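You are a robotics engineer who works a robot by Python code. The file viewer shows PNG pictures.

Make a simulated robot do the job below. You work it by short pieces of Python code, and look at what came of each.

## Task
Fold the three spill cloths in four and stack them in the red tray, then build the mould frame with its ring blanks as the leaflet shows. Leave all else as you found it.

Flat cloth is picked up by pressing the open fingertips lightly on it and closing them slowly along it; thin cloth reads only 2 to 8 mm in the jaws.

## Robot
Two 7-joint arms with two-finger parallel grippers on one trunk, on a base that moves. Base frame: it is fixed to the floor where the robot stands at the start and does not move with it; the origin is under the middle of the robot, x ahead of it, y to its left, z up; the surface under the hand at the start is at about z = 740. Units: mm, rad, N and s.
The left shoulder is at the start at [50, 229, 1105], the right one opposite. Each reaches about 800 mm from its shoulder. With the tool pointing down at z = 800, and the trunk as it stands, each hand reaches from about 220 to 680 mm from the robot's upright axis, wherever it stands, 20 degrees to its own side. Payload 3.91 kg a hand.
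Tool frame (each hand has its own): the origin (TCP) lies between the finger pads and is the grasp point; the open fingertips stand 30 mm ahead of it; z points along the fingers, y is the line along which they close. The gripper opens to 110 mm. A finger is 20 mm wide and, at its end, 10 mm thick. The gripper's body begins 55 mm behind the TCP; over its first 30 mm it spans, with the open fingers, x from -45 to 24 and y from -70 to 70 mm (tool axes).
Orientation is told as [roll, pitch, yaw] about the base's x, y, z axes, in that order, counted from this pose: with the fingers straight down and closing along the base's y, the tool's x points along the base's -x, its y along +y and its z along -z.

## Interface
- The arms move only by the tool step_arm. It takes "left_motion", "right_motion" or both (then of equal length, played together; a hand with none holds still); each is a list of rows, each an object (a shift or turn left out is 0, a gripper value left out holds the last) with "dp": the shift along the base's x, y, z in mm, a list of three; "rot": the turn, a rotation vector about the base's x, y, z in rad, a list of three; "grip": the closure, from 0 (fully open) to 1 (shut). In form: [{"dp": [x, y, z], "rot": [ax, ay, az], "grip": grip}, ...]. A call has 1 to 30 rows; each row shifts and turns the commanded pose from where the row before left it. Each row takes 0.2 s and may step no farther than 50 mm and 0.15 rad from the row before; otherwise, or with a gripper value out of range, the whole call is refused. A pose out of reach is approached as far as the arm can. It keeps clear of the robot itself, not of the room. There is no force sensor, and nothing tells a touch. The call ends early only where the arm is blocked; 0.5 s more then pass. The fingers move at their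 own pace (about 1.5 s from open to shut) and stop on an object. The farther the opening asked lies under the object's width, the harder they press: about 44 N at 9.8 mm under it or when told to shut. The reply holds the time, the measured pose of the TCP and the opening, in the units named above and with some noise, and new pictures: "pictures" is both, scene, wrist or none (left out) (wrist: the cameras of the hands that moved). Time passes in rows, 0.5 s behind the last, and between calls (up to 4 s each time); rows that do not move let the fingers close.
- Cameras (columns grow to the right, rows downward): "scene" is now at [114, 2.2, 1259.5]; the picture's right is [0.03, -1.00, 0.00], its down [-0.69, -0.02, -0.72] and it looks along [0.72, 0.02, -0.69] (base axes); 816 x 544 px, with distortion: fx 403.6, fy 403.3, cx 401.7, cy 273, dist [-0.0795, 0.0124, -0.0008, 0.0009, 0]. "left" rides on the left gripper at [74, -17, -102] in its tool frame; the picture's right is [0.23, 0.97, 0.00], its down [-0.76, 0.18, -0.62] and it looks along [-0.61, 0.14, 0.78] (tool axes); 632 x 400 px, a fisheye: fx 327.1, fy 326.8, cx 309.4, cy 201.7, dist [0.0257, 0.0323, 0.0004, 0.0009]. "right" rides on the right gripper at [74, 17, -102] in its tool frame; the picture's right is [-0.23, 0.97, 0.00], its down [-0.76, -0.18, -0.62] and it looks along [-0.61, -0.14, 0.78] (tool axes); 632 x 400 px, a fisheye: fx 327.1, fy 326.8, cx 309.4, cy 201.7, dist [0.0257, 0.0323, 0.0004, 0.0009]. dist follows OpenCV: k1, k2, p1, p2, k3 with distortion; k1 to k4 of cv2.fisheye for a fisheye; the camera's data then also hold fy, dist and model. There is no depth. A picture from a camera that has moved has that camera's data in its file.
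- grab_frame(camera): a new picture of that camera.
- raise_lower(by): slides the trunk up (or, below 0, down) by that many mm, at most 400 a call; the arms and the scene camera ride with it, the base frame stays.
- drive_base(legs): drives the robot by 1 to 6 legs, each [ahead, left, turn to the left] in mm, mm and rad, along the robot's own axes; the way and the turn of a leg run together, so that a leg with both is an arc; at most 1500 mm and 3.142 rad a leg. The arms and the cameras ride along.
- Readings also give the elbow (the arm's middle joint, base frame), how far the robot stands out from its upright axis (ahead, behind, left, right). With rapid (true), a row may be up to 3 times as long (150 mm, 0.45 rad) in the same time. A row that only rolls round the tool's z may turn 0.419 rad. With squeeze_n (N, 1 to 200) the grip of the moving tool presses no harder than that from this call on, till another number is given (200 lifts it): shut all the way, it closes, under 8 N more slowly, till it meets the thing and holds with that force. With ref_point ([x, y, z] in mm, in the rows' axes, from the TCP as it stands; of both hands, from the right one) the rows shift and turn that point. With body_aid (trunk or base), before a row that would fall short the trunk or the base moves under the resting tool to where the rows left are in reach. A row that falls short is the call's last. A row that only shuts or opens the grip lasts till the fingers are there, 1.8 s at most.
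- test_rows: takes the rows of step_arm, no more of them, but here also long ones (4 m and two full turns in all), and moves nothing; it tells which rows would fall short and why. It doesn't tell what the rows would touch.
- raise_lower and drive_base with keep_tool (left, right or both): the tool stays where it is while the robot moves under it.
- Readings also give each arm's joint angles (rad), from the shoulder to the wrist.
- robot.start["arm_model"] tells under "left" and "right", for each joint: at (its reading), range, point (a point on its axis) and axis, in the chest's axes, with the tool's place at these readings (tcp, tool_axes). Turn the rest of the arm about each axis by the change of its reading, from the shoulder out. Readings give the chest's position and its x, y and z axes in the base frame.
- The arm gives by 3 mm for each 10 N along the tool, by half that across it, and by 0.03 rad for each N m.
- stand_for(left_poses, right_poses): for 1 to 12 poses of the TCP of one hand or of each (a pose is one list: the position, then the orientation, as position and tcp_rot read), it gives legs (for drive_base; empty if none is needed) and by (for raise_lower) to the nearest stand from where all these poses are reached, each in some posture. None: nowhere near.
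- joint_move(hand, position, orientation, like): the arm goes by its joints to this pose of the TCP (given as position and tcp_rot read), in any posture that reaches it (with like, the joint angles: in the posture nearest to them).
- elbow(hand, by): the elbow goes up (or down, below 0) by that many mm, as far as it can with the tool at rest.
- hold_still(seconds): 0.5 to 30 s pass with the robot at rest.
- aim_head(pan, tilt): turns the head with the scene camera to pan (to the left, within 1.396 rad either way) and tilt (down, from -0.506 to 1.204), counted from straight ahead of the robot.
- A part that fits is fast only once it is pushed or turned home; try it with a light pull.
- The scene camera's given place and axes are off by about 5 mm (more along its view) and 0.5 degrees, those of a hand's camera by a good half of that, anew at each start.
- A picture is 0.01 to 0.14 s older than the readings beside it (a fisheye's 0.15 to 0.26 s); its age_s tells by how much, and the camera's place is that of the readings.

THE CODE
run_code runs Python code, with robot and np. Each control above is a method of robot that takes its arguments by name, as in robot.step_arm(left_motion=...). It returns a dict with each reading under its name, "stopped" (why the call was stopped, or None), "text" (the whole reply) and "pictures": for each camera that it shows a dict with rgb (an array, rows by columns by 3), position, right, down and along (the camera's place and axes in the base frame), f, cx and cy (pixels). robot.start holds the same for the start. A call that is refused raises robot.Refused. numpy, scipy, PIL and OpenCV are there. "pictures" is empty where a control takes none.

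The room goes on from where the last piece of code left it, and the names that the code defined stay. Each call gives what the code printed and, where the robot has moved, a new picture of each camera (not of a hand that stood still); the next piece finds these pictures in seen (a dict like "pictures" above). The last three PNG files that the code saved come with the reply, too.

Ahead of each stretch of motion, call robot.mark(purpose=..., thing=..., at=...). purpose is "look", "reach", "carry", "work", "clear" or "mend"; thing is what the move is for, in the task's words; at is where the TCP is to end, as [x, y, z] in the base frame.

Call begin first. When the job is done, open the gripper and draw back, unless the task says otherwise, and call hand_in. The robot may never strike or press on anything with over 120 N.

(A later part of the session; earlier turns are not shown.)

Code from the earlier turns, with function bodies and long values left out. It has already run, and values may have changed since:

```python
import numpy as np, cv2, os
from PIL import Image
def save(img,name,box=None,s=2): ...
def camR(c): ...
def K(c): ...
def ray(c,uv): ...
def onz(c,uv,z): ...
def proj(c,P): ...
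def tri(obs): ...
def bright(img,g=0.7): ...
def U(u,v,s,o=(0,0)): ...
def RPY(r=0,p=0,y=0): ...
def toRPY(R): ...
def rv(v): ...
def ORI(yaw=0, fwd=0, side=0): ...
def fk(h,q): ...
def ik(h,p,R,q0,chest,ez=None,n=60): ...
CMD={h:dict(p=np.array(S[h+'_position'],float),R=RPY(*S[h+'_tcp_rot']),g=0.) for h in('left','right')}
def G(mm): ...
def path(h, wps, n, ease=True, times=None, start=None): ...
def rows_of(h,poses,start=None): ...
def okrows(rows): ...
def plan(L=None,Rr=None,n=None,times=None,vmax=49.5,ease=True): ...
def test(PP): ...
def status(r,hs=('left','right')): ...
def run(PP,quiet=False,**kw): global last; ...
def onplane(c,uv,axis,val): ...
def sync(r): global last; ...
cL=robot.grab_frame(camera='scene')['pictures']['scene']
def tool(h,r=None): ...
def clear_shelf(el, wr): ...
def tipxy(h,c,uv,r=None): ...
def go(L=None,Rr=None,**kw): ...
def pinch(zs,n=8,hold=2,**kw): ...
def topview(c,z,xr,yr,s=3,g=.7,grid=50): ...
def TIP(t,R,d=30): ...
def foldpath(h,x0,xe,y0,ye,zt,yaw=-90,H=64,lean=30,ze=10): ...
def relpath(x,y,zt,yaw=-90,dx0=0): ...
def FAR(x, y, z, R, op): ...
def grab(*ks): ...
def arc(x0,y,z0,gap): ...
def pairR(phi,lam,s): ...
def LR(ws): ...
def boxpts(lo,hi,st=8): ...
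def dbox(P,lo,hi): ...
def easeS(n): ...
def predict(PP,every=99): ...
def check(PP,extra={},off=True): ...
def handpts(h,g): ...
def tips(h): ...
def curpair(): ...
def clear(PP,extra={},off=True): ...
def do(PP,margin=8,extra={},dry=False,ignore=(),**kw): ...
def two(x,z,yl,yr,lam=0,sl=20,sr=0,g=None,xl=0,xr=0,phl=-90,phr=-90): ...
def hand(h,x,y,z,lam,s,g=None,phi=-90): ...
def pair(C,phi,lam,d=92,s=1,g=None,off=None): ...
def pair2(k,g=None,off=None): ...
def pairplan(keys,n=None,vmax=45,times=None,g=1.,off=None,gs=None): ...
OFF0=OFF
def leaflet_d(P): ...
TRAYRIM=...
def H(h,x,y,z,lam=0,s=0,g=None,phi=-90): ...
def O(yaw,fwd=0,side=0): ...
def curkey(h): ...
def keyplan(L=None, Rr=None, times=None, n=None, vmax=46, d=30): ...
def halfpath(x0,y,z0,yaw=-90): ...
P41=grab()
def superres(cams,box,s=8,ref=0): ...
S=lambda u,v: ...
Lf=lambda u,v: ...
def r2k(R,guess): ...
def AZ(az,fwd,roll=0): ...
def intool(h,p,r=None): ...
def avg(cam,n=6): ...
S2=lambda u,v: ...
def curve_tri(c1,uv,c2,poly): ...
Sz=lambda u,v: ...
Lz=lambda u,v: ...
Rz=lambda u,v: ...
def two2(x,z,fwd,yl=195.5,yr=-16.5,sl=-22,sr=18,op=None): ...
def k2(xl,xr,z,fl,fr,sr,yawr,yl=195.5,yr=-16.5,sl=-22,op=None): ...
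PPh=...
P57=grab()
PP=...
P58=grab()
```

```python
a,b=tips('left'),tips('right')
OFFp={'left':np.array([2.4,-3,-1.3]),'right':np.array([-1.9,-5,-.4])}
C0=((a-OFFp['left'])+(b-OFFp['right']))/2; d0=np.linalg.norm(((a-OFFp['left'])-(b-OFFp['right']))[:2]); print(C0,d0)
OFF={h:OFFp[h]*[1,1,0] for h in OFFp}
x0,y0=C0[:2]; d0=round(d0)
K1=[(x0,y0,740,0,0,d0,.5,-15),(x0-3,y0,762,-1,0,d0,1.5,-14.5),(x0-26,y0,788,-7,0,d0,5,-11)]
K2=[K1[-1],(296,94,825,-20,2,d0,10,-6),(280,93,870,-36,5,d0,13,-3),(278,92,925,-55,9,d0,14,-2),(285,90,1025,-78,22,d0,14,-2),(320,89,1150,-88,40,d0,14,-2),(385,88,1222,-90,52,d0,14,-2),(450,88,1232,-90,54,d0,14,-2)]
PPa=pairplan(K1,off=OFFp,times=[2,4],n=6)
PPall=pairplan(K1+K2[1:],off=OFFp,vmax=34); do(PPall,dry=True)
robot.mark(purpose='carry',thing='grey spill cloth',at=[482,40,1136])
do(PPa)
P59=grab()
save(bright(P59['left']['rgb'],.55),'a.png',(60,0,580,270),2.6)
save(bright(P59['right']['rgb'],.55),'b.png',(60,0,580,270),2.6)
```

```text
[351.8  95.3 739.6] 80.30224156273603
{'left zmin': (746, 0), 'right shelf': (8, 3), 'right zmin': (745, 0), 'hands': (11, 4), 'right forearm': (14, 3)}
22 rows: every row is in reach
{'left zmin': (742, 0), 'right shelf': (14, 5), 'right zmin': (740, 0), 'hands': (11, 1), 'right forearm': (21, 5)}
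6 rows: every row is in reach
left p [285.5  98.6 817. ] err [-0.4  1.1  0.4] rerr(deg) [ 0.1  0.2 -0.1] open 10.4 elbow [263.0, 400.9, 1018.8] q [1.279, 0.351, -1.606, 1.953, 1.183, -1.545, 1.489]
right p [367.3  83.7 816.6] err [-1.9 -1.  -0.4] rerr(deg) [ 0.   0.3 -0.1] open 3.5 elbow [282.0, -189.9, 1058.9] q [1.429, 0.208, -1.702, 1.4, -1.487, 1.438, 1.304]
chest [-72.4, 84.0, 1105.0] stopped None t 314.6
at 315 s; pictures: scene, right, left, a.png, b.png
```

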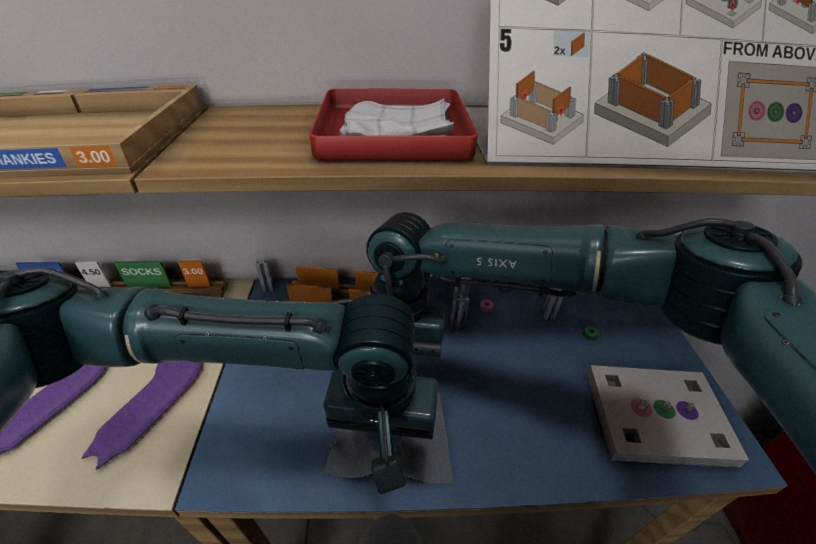

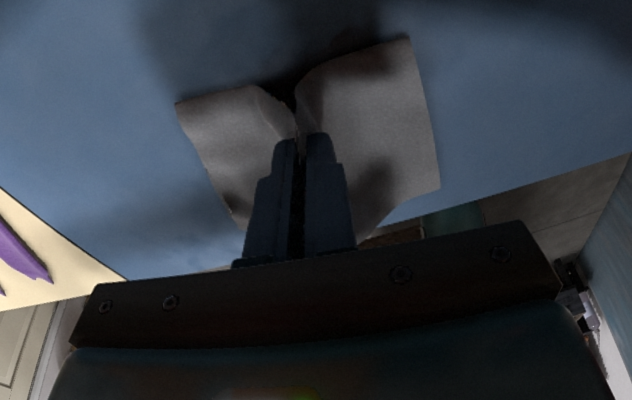

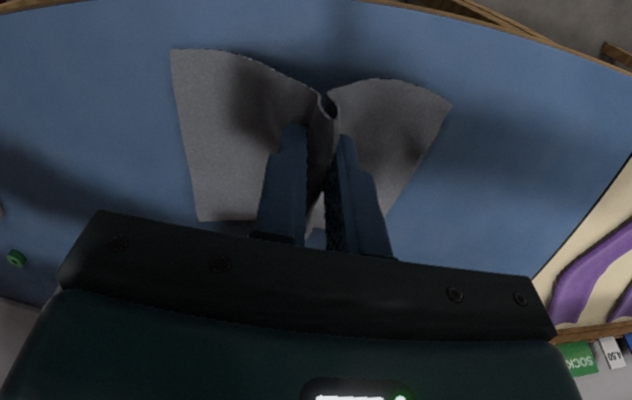

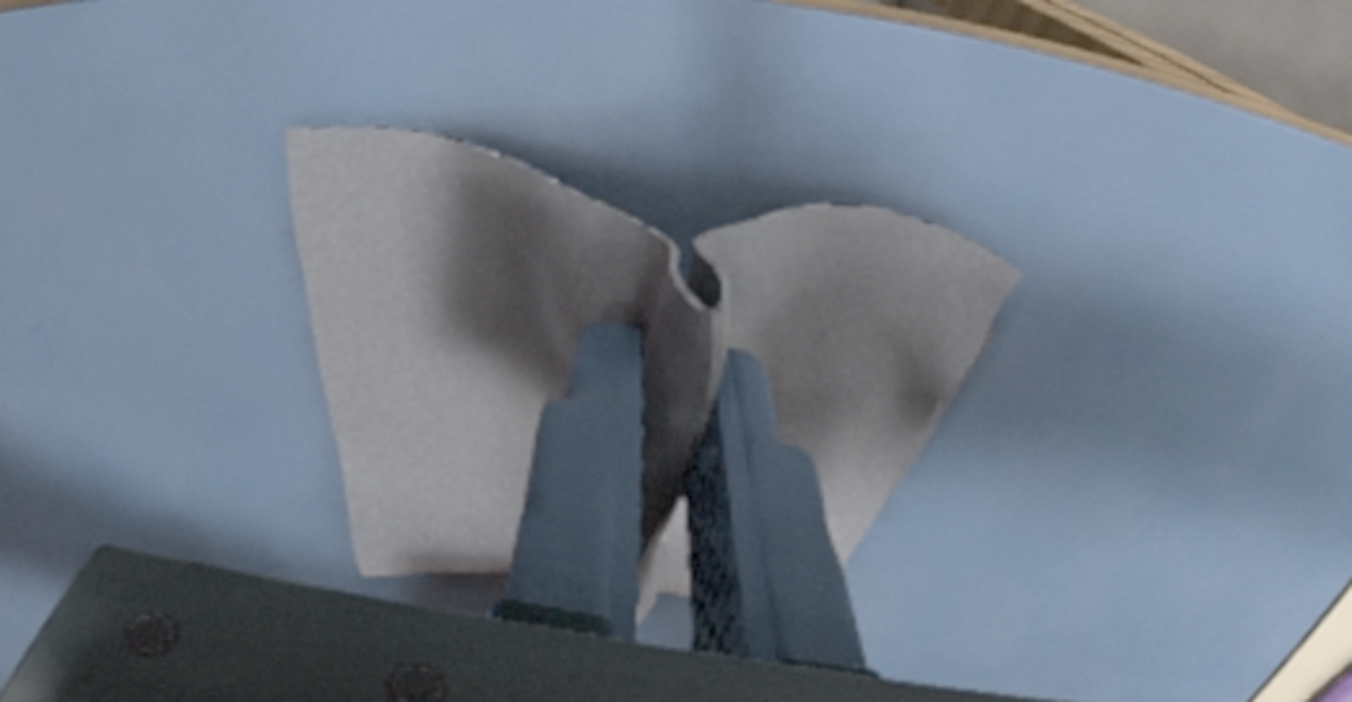

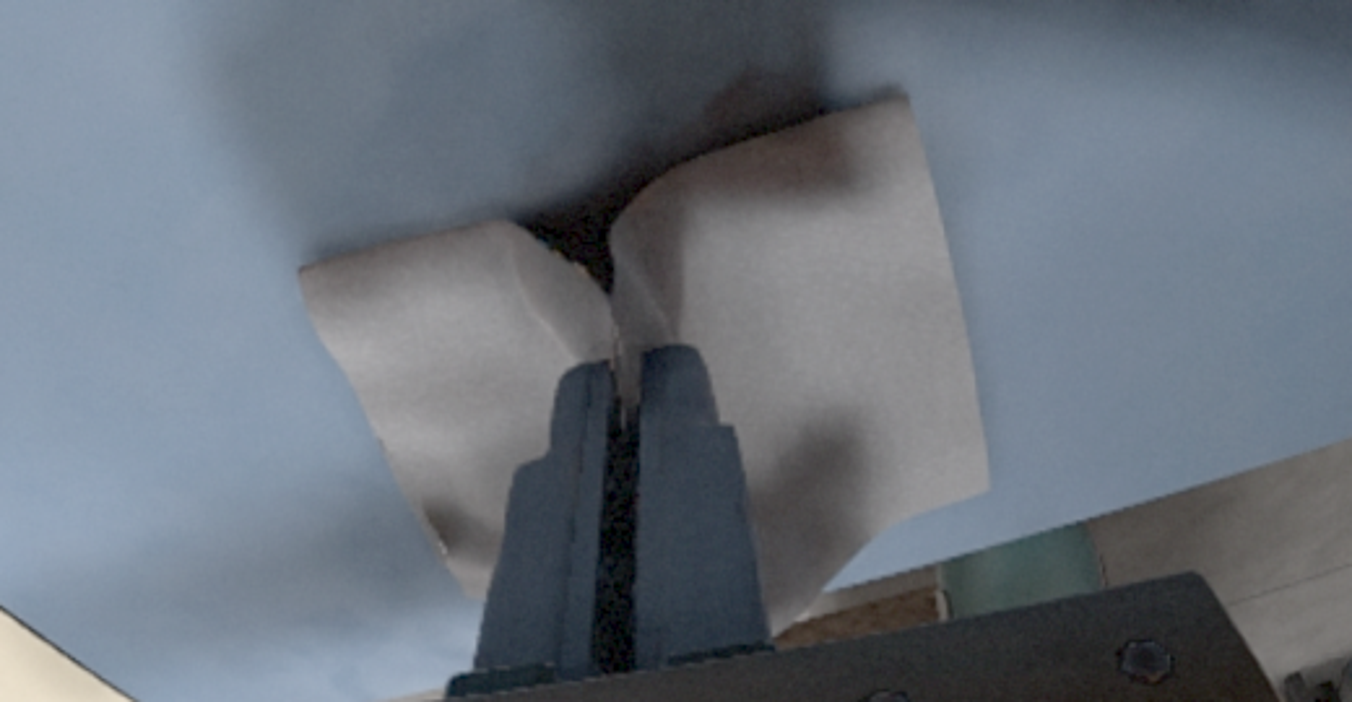

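```python
PPb=pairplan(K2,off=OFFp,vmax=32)
do(PPb)
P60=grab()
save(bright(P60['left']['rgb'],.6),'a.png',(120,0,480,270),3.5)
save(bright(P60['right']['rgb'],.6),'b.png',(170,0,530,270),3.5)
save(bright(P60['scene']['rgb'],.6),'c.png',(290,0,500,170),5)
```

```text
{'left zmin': (790, 0), 'right shelf': (5, 1), 'right zmin': (790, 0), 'hands': (11, 2), 'right forearm': (13, 1)}
21 rows: every row is in reach
Traceback (most recent call last):
  File "code125", line 2, in <module>
    do(PPb)
    ~~^^^^^
  File "code38", line 29, in do
    raise RuntimeError(f'not run: {bad} rows ok {ok}')
RuntimeError: not run: ['right shelf'] rows ok True
at 315 s; pictures: scene
```

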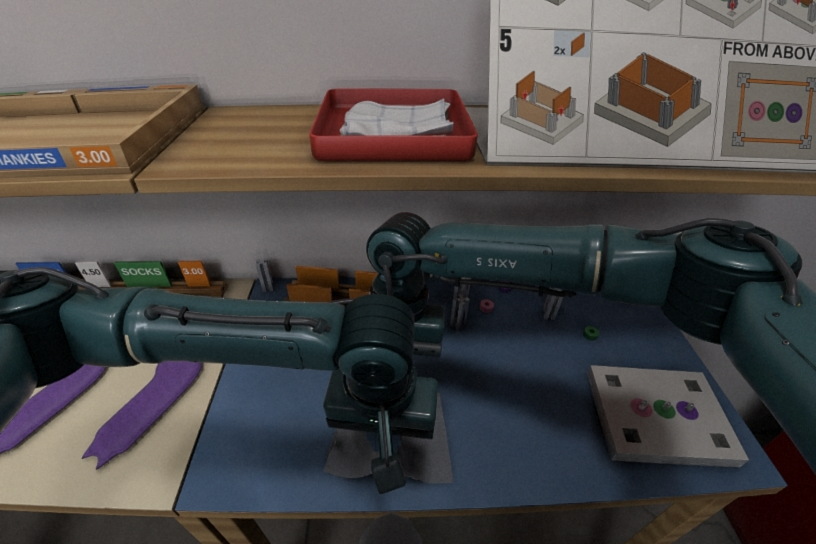

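```python
K2=[K1[-1],(295,94,806,-17,1.5,d0,11,-5),(278,93,855,-34,5,d0,13.5,-2.5),(276,92,920,-55,9,d0,14,-2),(285,90,1025,-78,22,d0,14,-2),(320,89,1150,-88,40,d0,14,-2),(385,88,1222,-90,52,d0,14,-2),(450,88,1232,-90,54,d0,14,-2)]
PPb=pairplan(K2,off=OFFp,vmax=32)
do(PPb,margin=10)
P60=grab()
save(bright(P60['left']['rgb'],.6),'a.png',(120,0,480,270),3.5)
save(bright(P60['right']['rgb'],.6),'b.png',(170,0,530,270),3.5)
save(bright(P60['scene']['rgb'],.6),'c.png',(290,0,500,170),5)
```

```text
{'left zmin': (788, 0), 'right shelf': (12, 0), 'right zmin': (788, 0), 'hands': (11, 1), 'right forearm': (19, 0)}
21 rows: every row is in reach
left p [ 429.3  133.6 1247.9] err [0.4 1.3 0.1] rerr(deg) [-0.1 -0.  -0.1] open 4.1 elbow [232.1, 446.0, 1224.9] q [1.988, 0.503, -1.227, 1.782, 1.23, -1.497, -0.401]
right p [ 421.9   41.7 1248. ] err [-1.9 -0.3 -1.2] rerr(deg) [-0.2  0.1 -0. ] open 3.4 elbow [132.1, -233.0, 1360.0] q [2.623, 0.346, -1.976, 1.728, -1.513, 1.161, 2.916]
chest [-72.3, 84.2, 1105.1] stopped None t 319.7
at 320 s; pictures: scene, right, left, a.png, b.png, c.png
```

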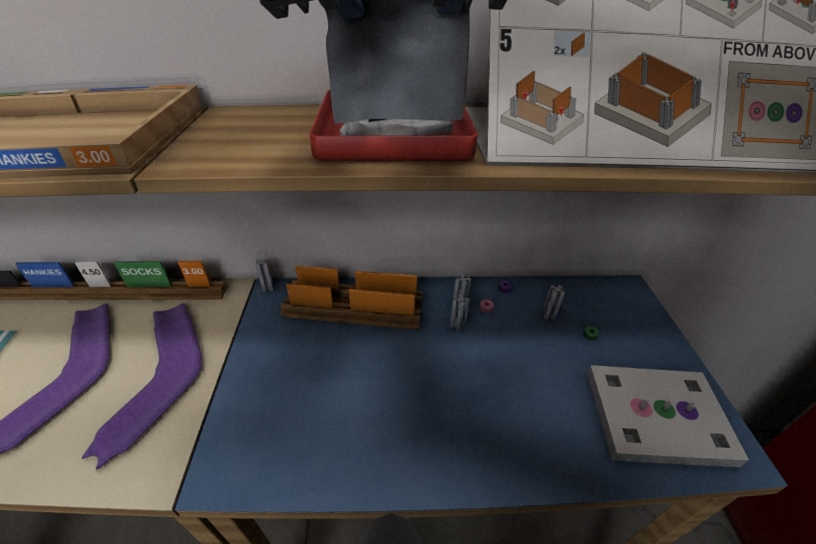

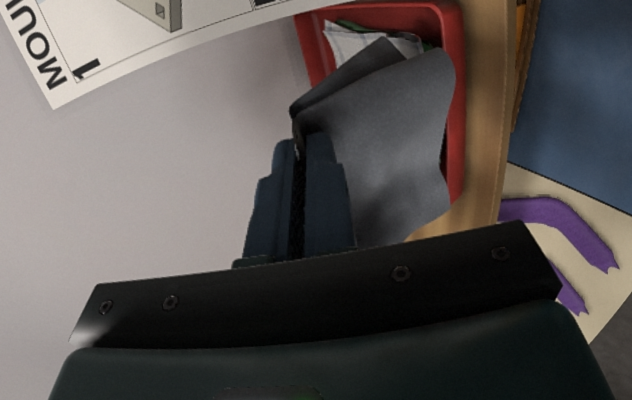

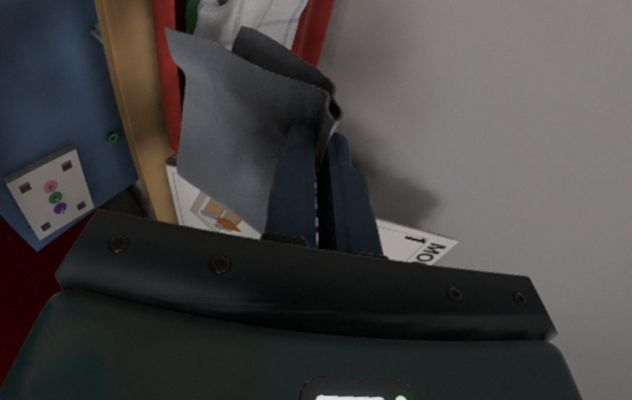

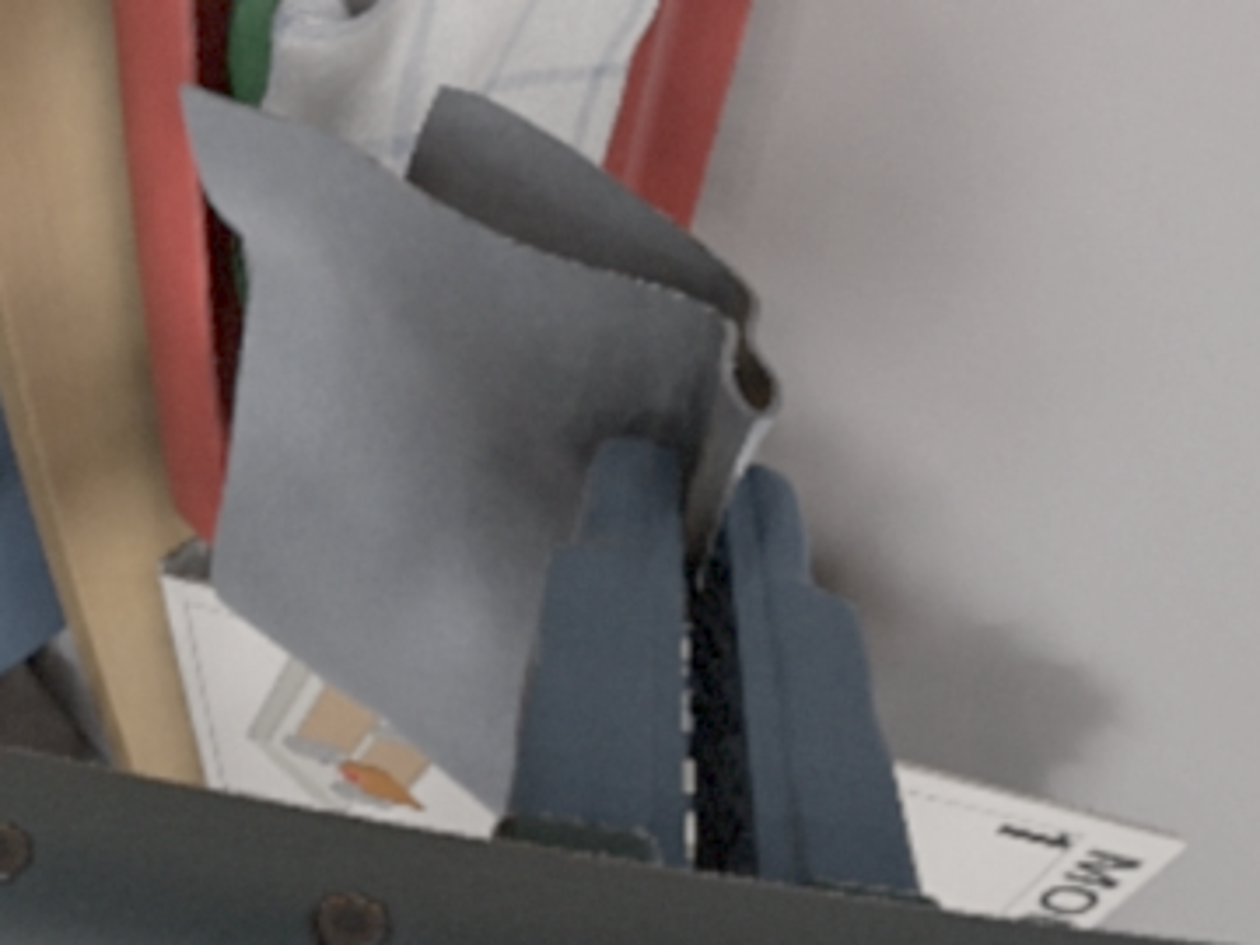

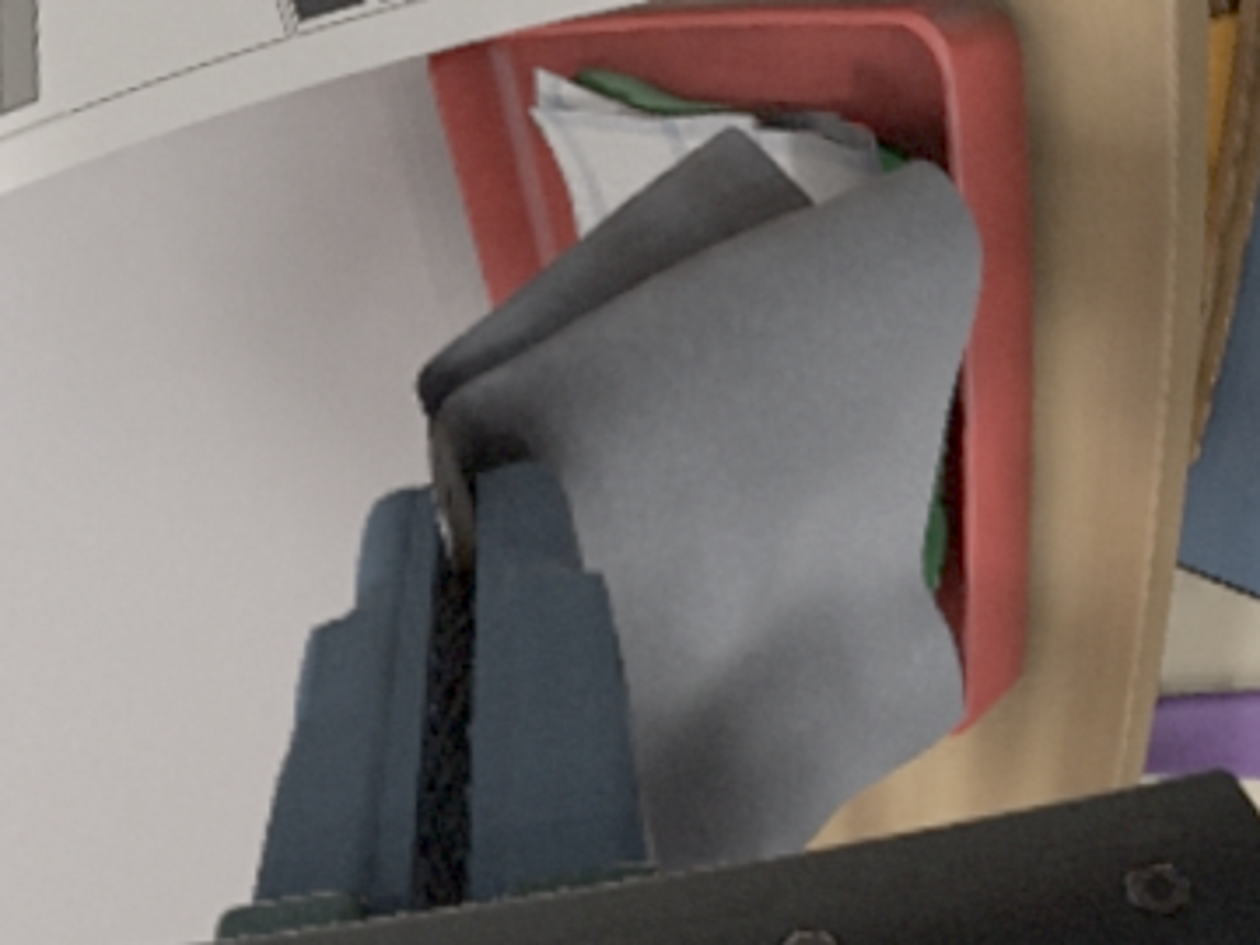

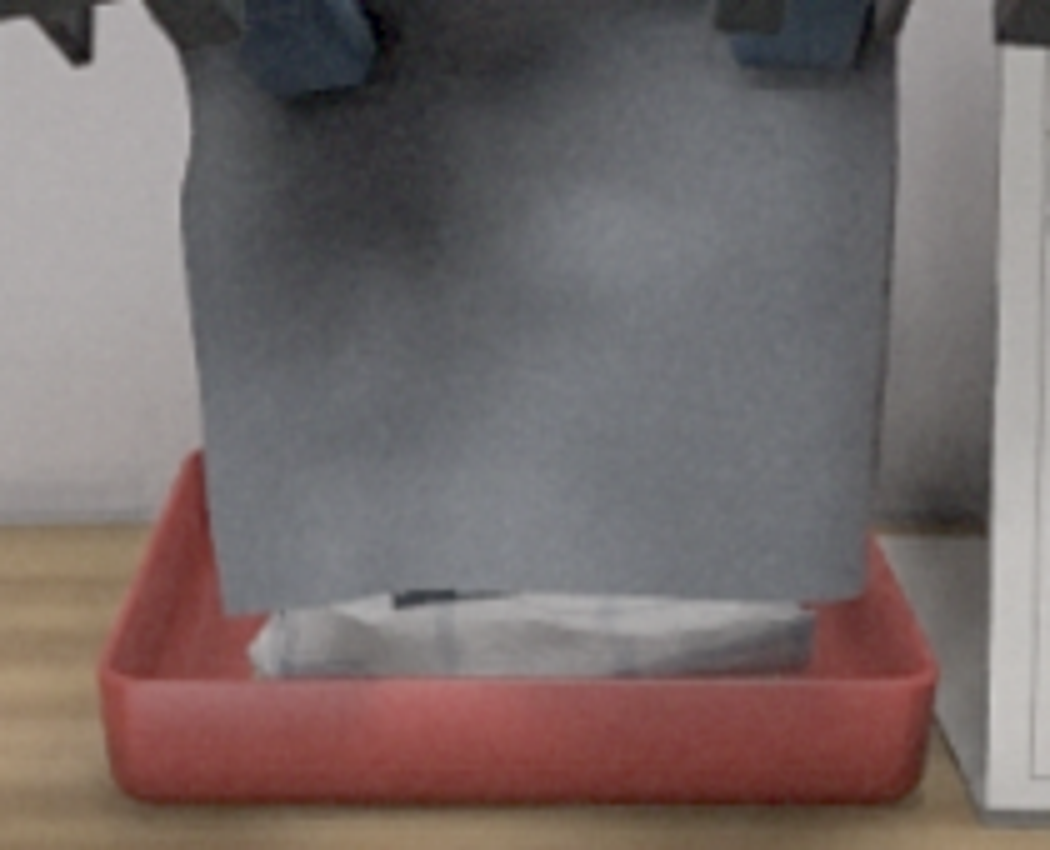

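```python
cl,cr,cs=P60['left'],P60['right'],P60['scene']
Lz=lambda u,v:U(u,v,3.5,(120,0)); Rz=lambda u,v:U(u,v,3.5,(170,0)); Sz=lambda u,v:U(u,v,5,(290,0))
print('near L',tri([(cl,Lz(183,87)),(cs,Sz(225,613))]),tri([(cl,Lz(183,87)),(cr,Rz(960,720))]))
print('near R',tri([(cr,Rz(925,162)),(cs,Sz(862,597))]),tri([(cl,Lz(215,590)),(cs,Sz(862,597))]))
for z in(1120,1130): print('far',z,onz(cl,Lz(440,88),z),onz(cr,Rz(735,128),z))
# white cloth from the earlier views
c1,c2,c3_=P41['left'],P41['right'],P41['scene']; S4=lambda u,v:U(u,v,4.5,(170,20))
print('white far-right',tri([(c2,U(483,132,2,(0,0))),(c3_,S4(1230,353))]),tri([(c1,U(713,258,2,(0,0))),(c3_,S4(1230,353))]))
print('white far-left',tri([(c1,U(783,68,2,(0,0))),(c3_,S4(815,395))]))
print('white near-right',tri([(c2,U(655,140,2,(0,0))),(c3_,S4(1275,460))]))
print('white near-left',tri([(c1,U(610,75,2,(0,0))),(c3_,S4(765,492))]))
print(tips('left'),tips('right'))
```

```text
near L (array([ 448.5,  149.8, 1124.5]), [1.3, 1.3]) (array([ 445.1,  150.1, 1126.1]), [2.8, 2.8])
near R (array([ 450.3,   22.4, 1125.7]), [0.5, 0.5]) (array([ 450. ,   23.7, 1124.7]), [1.6, 1.6])
far 1120 [ 512.6  130.8 1120. ] [ 500.9   21.8 1120. ]
far 1130 [ 502.7  136.9 1130. ] [ 491.    18.4 1130. ]
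white far-right (array([ 594.1,   27.7, 1102.5]), [1.8, 1.8]) (array([ 601. ,   27.4, 1104. ]), [2.2, 2.2])
white far-left (array([ 605.2,  150. , 1092.9]), [5.0, 5.0])
white near-right (array([ 474.6,   26.5, 1112.2]), [2.8, 2.8])
white near-left (array([ 493. ,  153.3, 1099.8]), [0.0, 0.0])
[ 452.4  125.  1230.7] [ 448.1   43.  1231.6]
at 320 s; pictures: none, as the robot has not moved
```

```python
d=d0; yy=89
LAY=[K2[-1],(492,yy,1232,-90,56,d,14,-2),(570,yy,1229,-90,60,d,14,-2),(612,yy,1217,-90,62,d,14,-2),(607,yy,1204,-90,61,d,14,-2),(577,yy,1198,-90,57,d,14,-2),(547,yy,1183,-90,52,d,14,-2),(523,yy,1159,-90,47,d,14,-2),(509,yy,1134,-90,43,d,14,-2),(504,yy,1117,-90,41,d,14,-2)]
do(pairplan(LAY,off=OFFp,vmax=17,times=[2,5,7.8,9.6,12,14.5,17,19.3,21.2],n=25),extra=TRAYRIM,margin=6)
P61=grab()
save(bright(P61['left']['rgb'],.6),'a.png',(170,0,510,260),3.5)
save(bright(P61['right']['rgb'],.6),'b.png',(130,10,470,270),3.5)
save(bright(P61['scene']['rgb'],.7),'c.png',(290,40,500,170),5)
```

```text
{'left shelf': (25, 24), 'left rimN': (22, 24), 'left rimL': (33, 24), 'left zmin': (1107, 24), 'right shelf': (28, 24), 'right rimN': (23, 24), 'right rimR': (35, 23), 'right leaflet': (29, 10), 'right zmin': (1110, 24), 'hands': (11, 0)}
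25 rows: every row is in reach
left p [ 487.1  134.2 1137.8] err [-0.2  0.9  0.1] rerr(deg) [-0.1  0.   0.2] open 4.1 elbow [254.0, 438.9, 1172.1] q [1.789, 0.478, -1.309, 1.644, 1.246, -1.4, -0.478]
right p [ 480.7   42.5 1138.8] err [-1.7 -0.5 -0.4] rerr(deg) [ 0.  -0.1 -0.2] open 3.4 elbow [197.0, -216.8, 1313.9] q [2.358, 0.291, -2.037, 1.593, -1.496, 1.094, 2.841]
chest [-72.4, 83.9, 1105.9] stopped None t 326.7
at 327 s; pictures: scene, right, left, a.png, b.png, c.png
```

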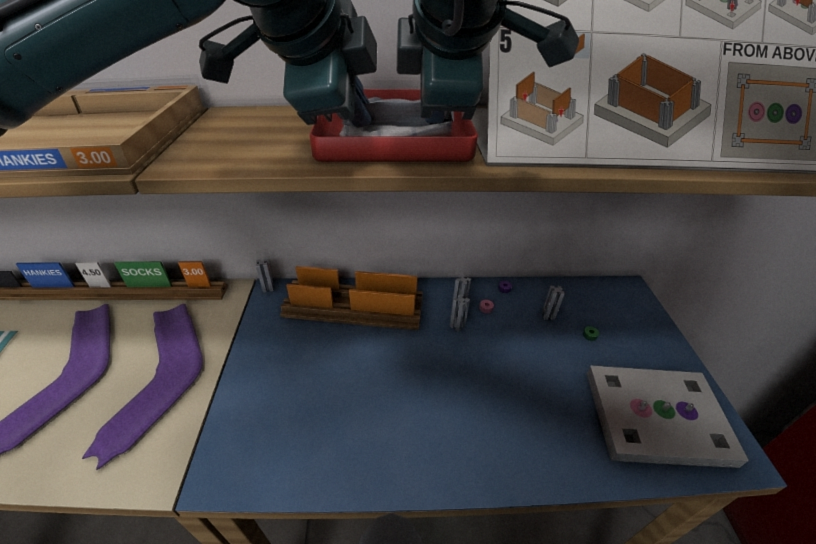

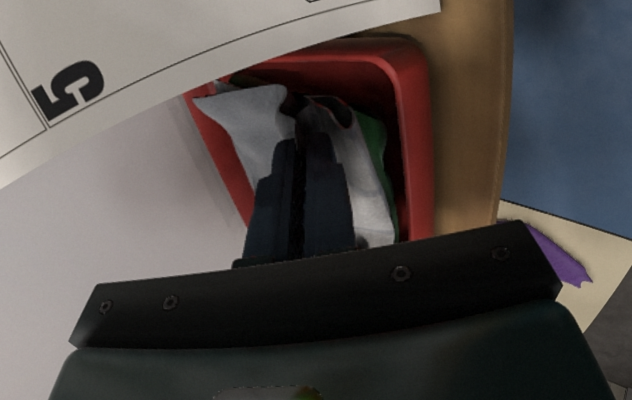

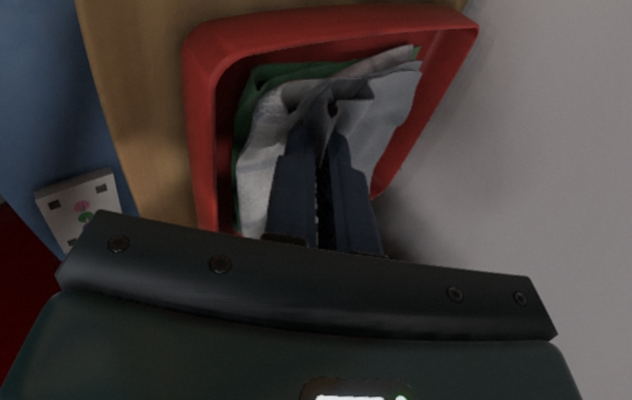

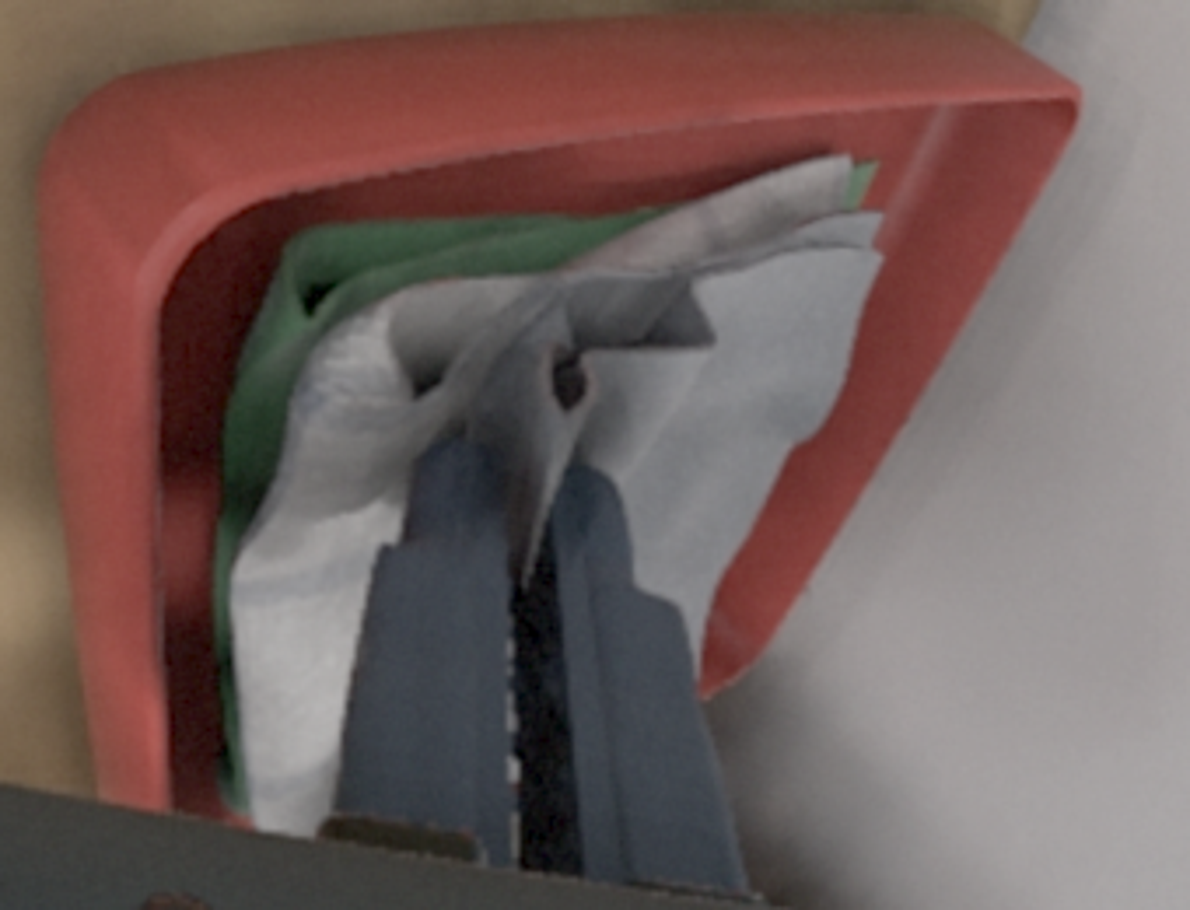

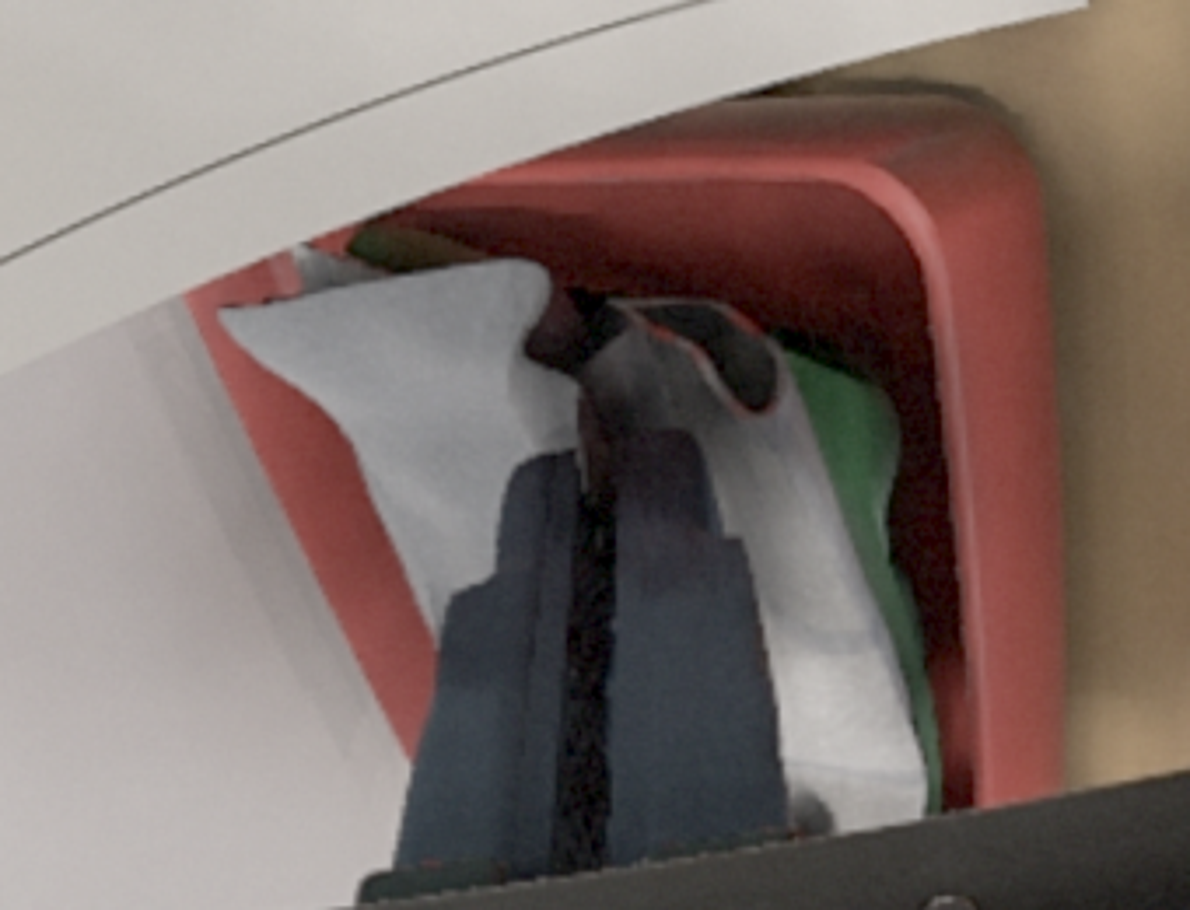

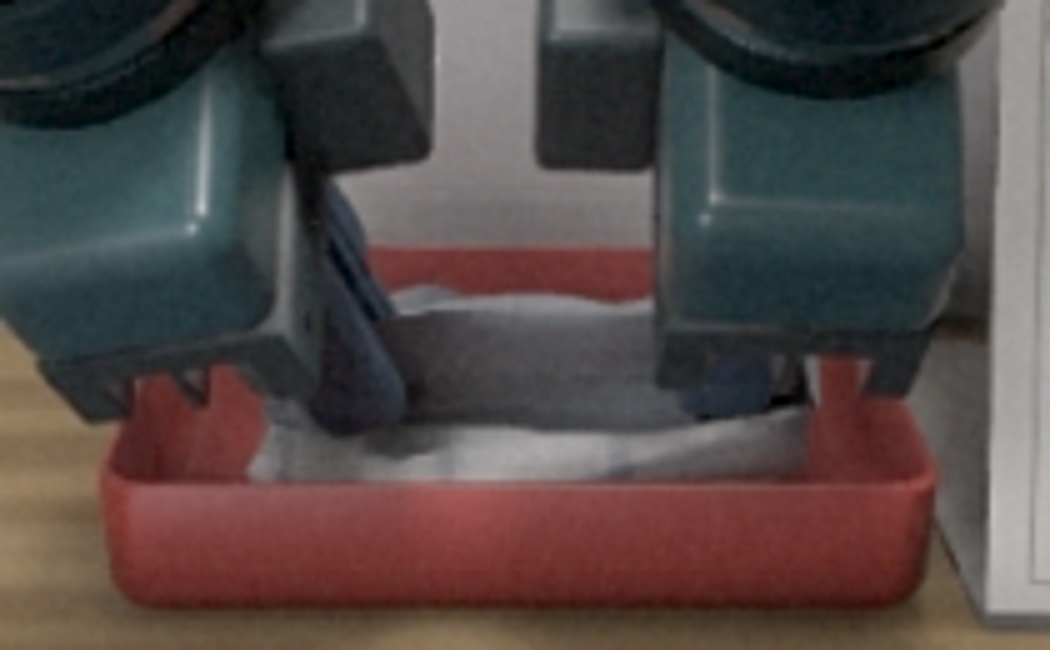

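```python
robot.mark(purpose='clear',thing='grey spill cloth',at=[385,15,1225])
REL=[LAY[-1],(499,yy,1115.5,-90,41,d,14,-2),(498,yy,1116,-90,41,d,14,-2),(494,yy,1121,-90,41,d,14,-2),(476,yy,1141,-90,41,84,14,-2),(444,yy,1178,-90,41,98,14,-2),(408,yy,1204,-90,41,128,14,-2)]
do(pairplan(REL,off=OFFp,times=[1.6,4,5.5,8.5,11,13],n=14,gs=[1,1,G(15),G(17),G(18),G(20),G(24)]),extra=TRAYRIM,margin=4)
OFF=OFF0
P62={k:avg(k,3) for k in('left','right','scene')}
save(bright(P62['left']['rgb'],.6),'a.png',(200,0,460,200),4.5)
save(bright(P62['right']['rgb'],.6),'b.png',(180,0,440,220),4.5)
save(bright(P62['scene']['rgb'],.7),'c.png',(290,60,500,180),6)
```

```text
{'left shelf': (20, 4), 'left rimN': (9, 4), 'left rimL': (32, 4), 'left zmin': (1102, 4), 'right shelf': (22, 4), 'right rimN': (11, 4), 'right rimR': (35, 4), 'right zmin': (1104, 4), 'hands': (11, 0)}
14 rows: every row is in reach
left p [ 391.3  157.8 1224.8] err [-0.   0.5  0.1] rerr(deg) [ 0.1 -0.2  0.2] open 24.6 elbow [224.1, 462.9, 1219.8] q [1.977, 0.564, -1.173, 1.822, 1.456, -1.627, -0.377]
right p [ 385.    18.6 1225.4] err [-1.4 -0.4 -0.8] rerr(deg) [-0.1 -0.2  0.3] open 24.7 elbow [130.9, -258.8, 1350.0] q [2.604, 0.438, -1.916, 1.773, -1.312, 1.283, 2.817]
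chest [-72.5, 83.9, 1105.2] stopped None t 330.9
at 331 s; pictures: scene, right, left, a.png, b.png, c.png
```

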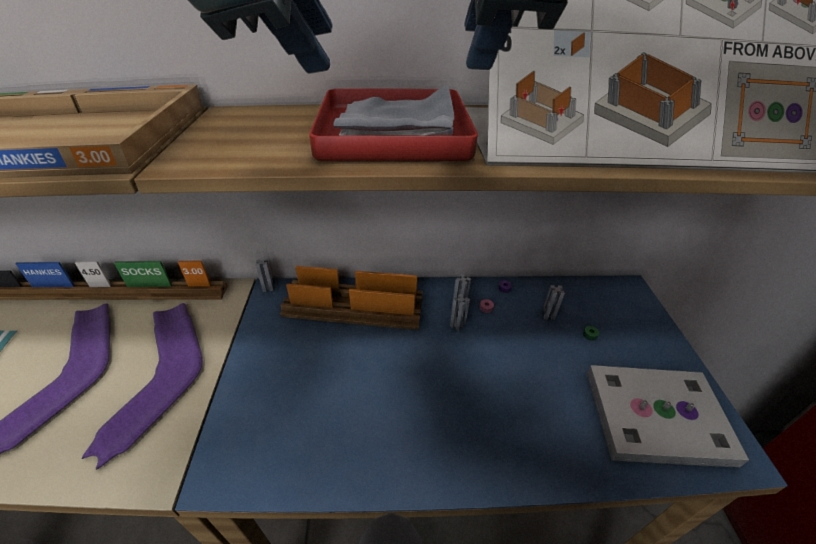

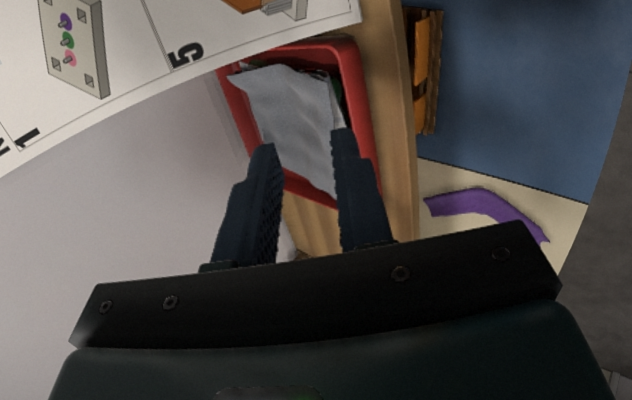

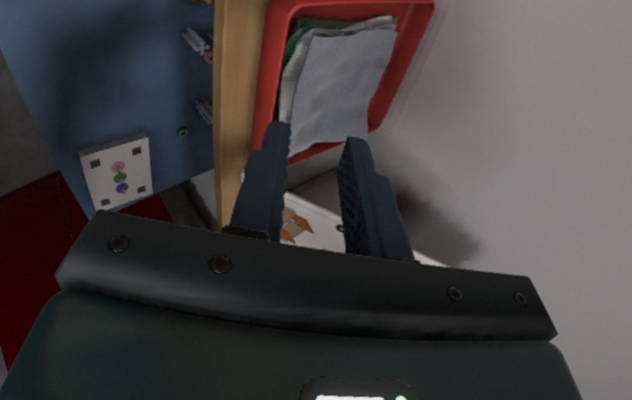

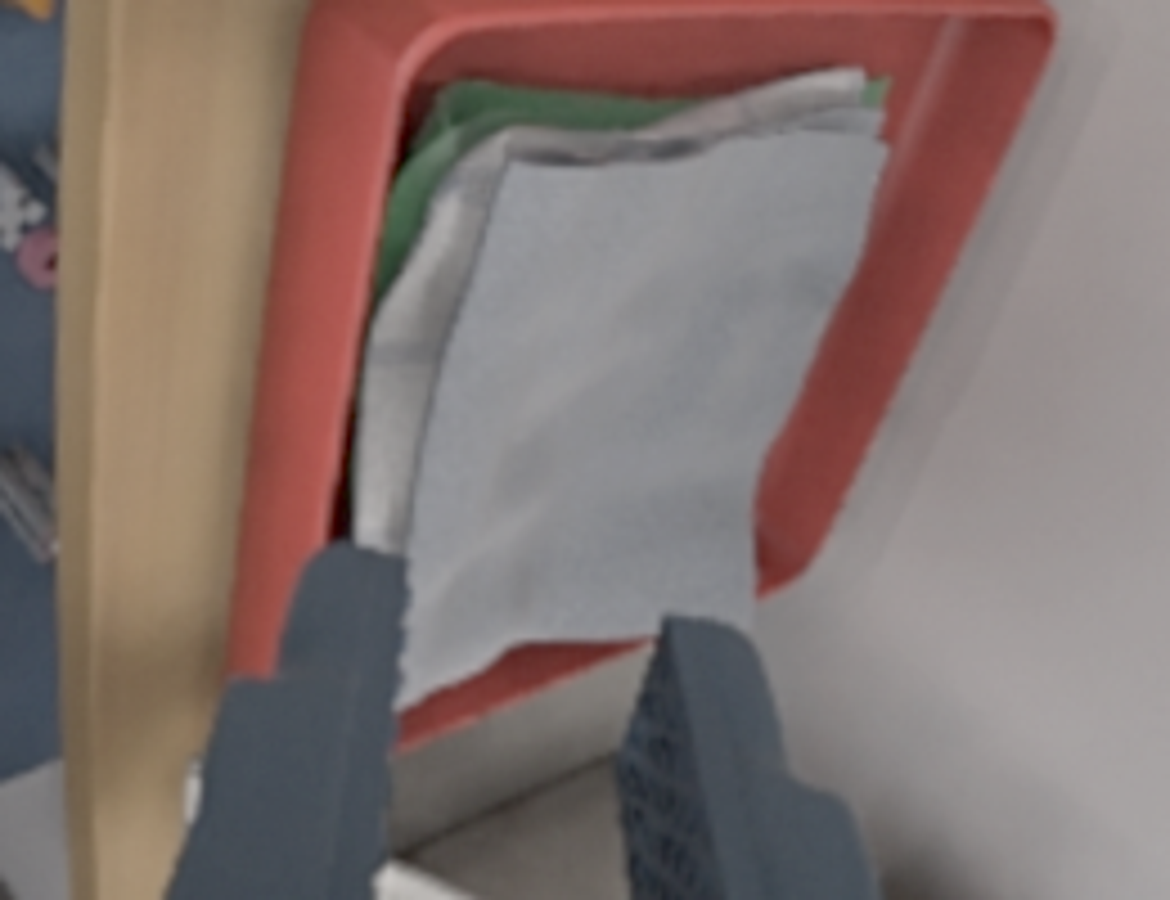

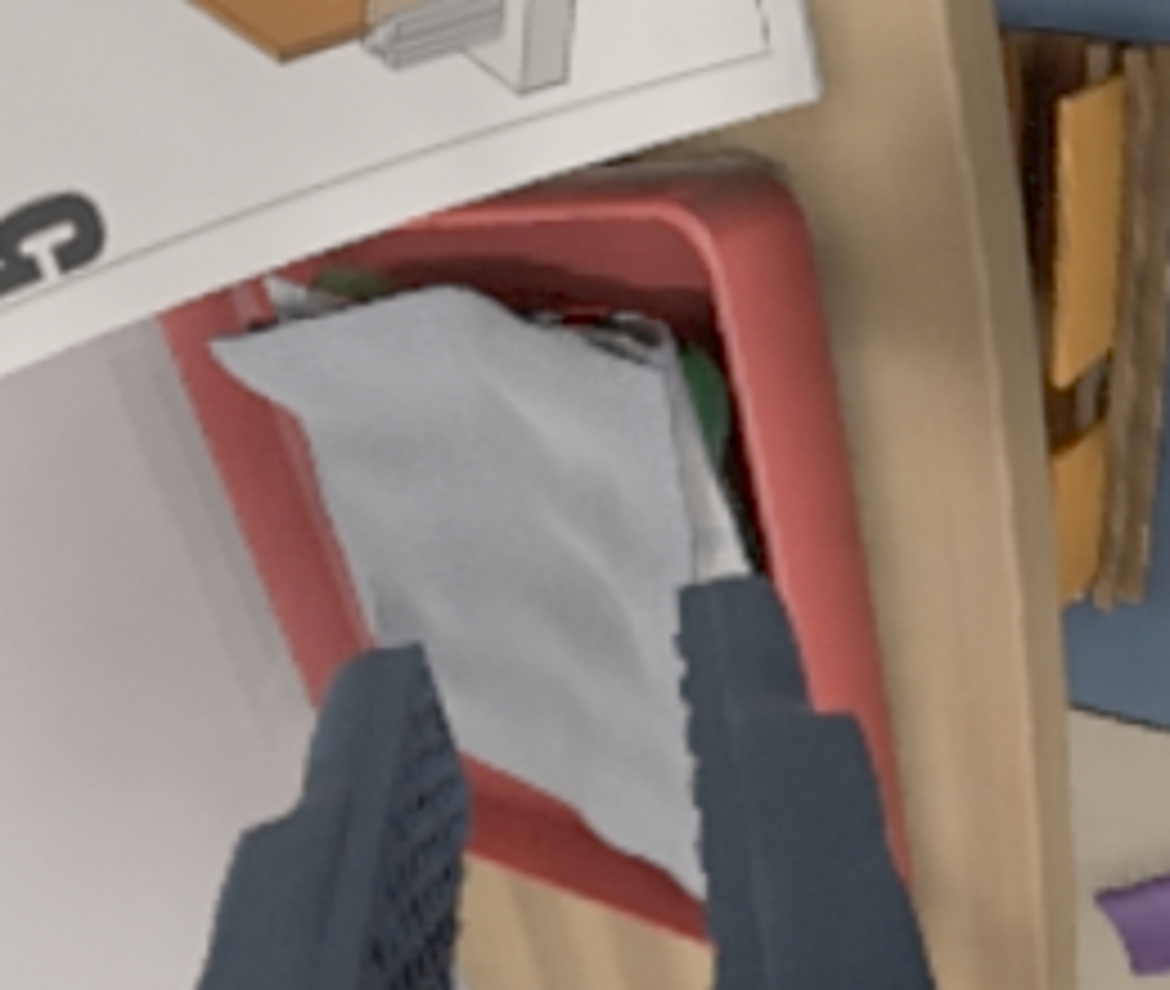

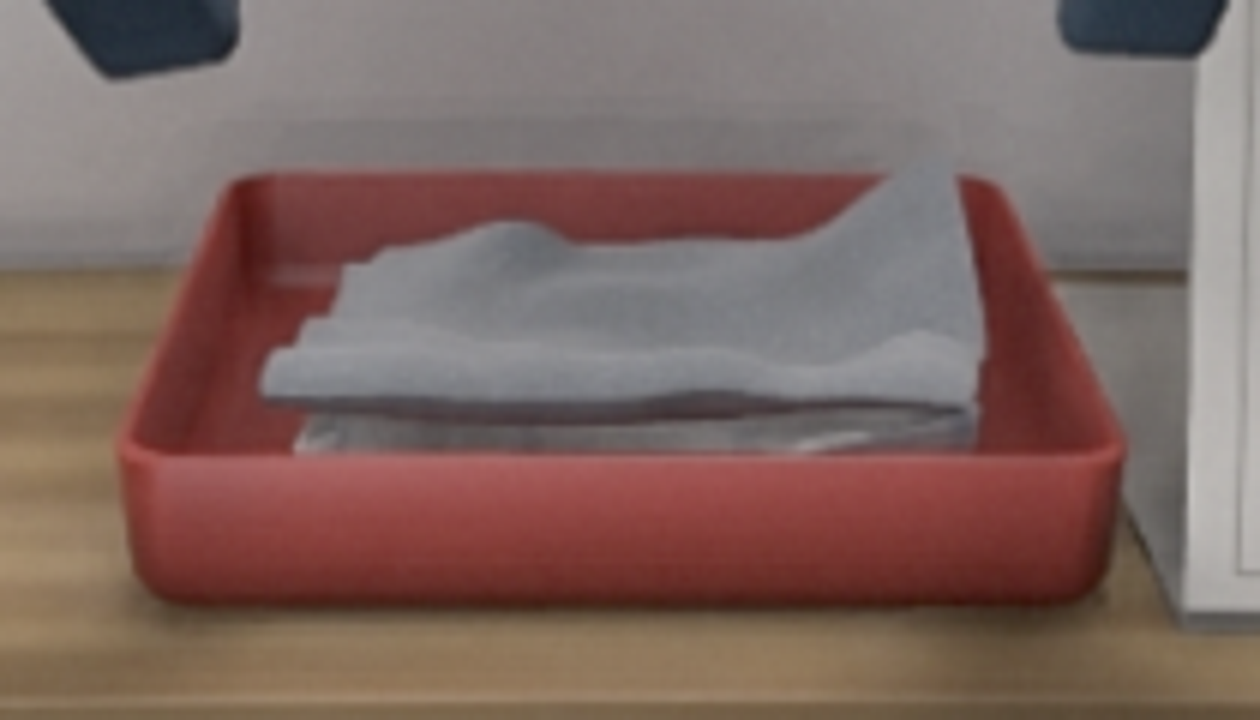

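```python
print(np.round(cL['position']),cL['rgb'].shape)
save(bright(cL['rgb'],.8),'a.png',None,2)
cs=avg('scene',8); P63={'scene':cs}
save(bright(cs['rgb'],.6),'b.png',(570,350,770,480),7)
save(bright(cs['rgb'],.5),'c.png',(430,255,630,355),7)
```

```text
[  39.   34. 1316.] (544, 816, 3)
at 331 s; pictures: a.png, b.png, c.png
```

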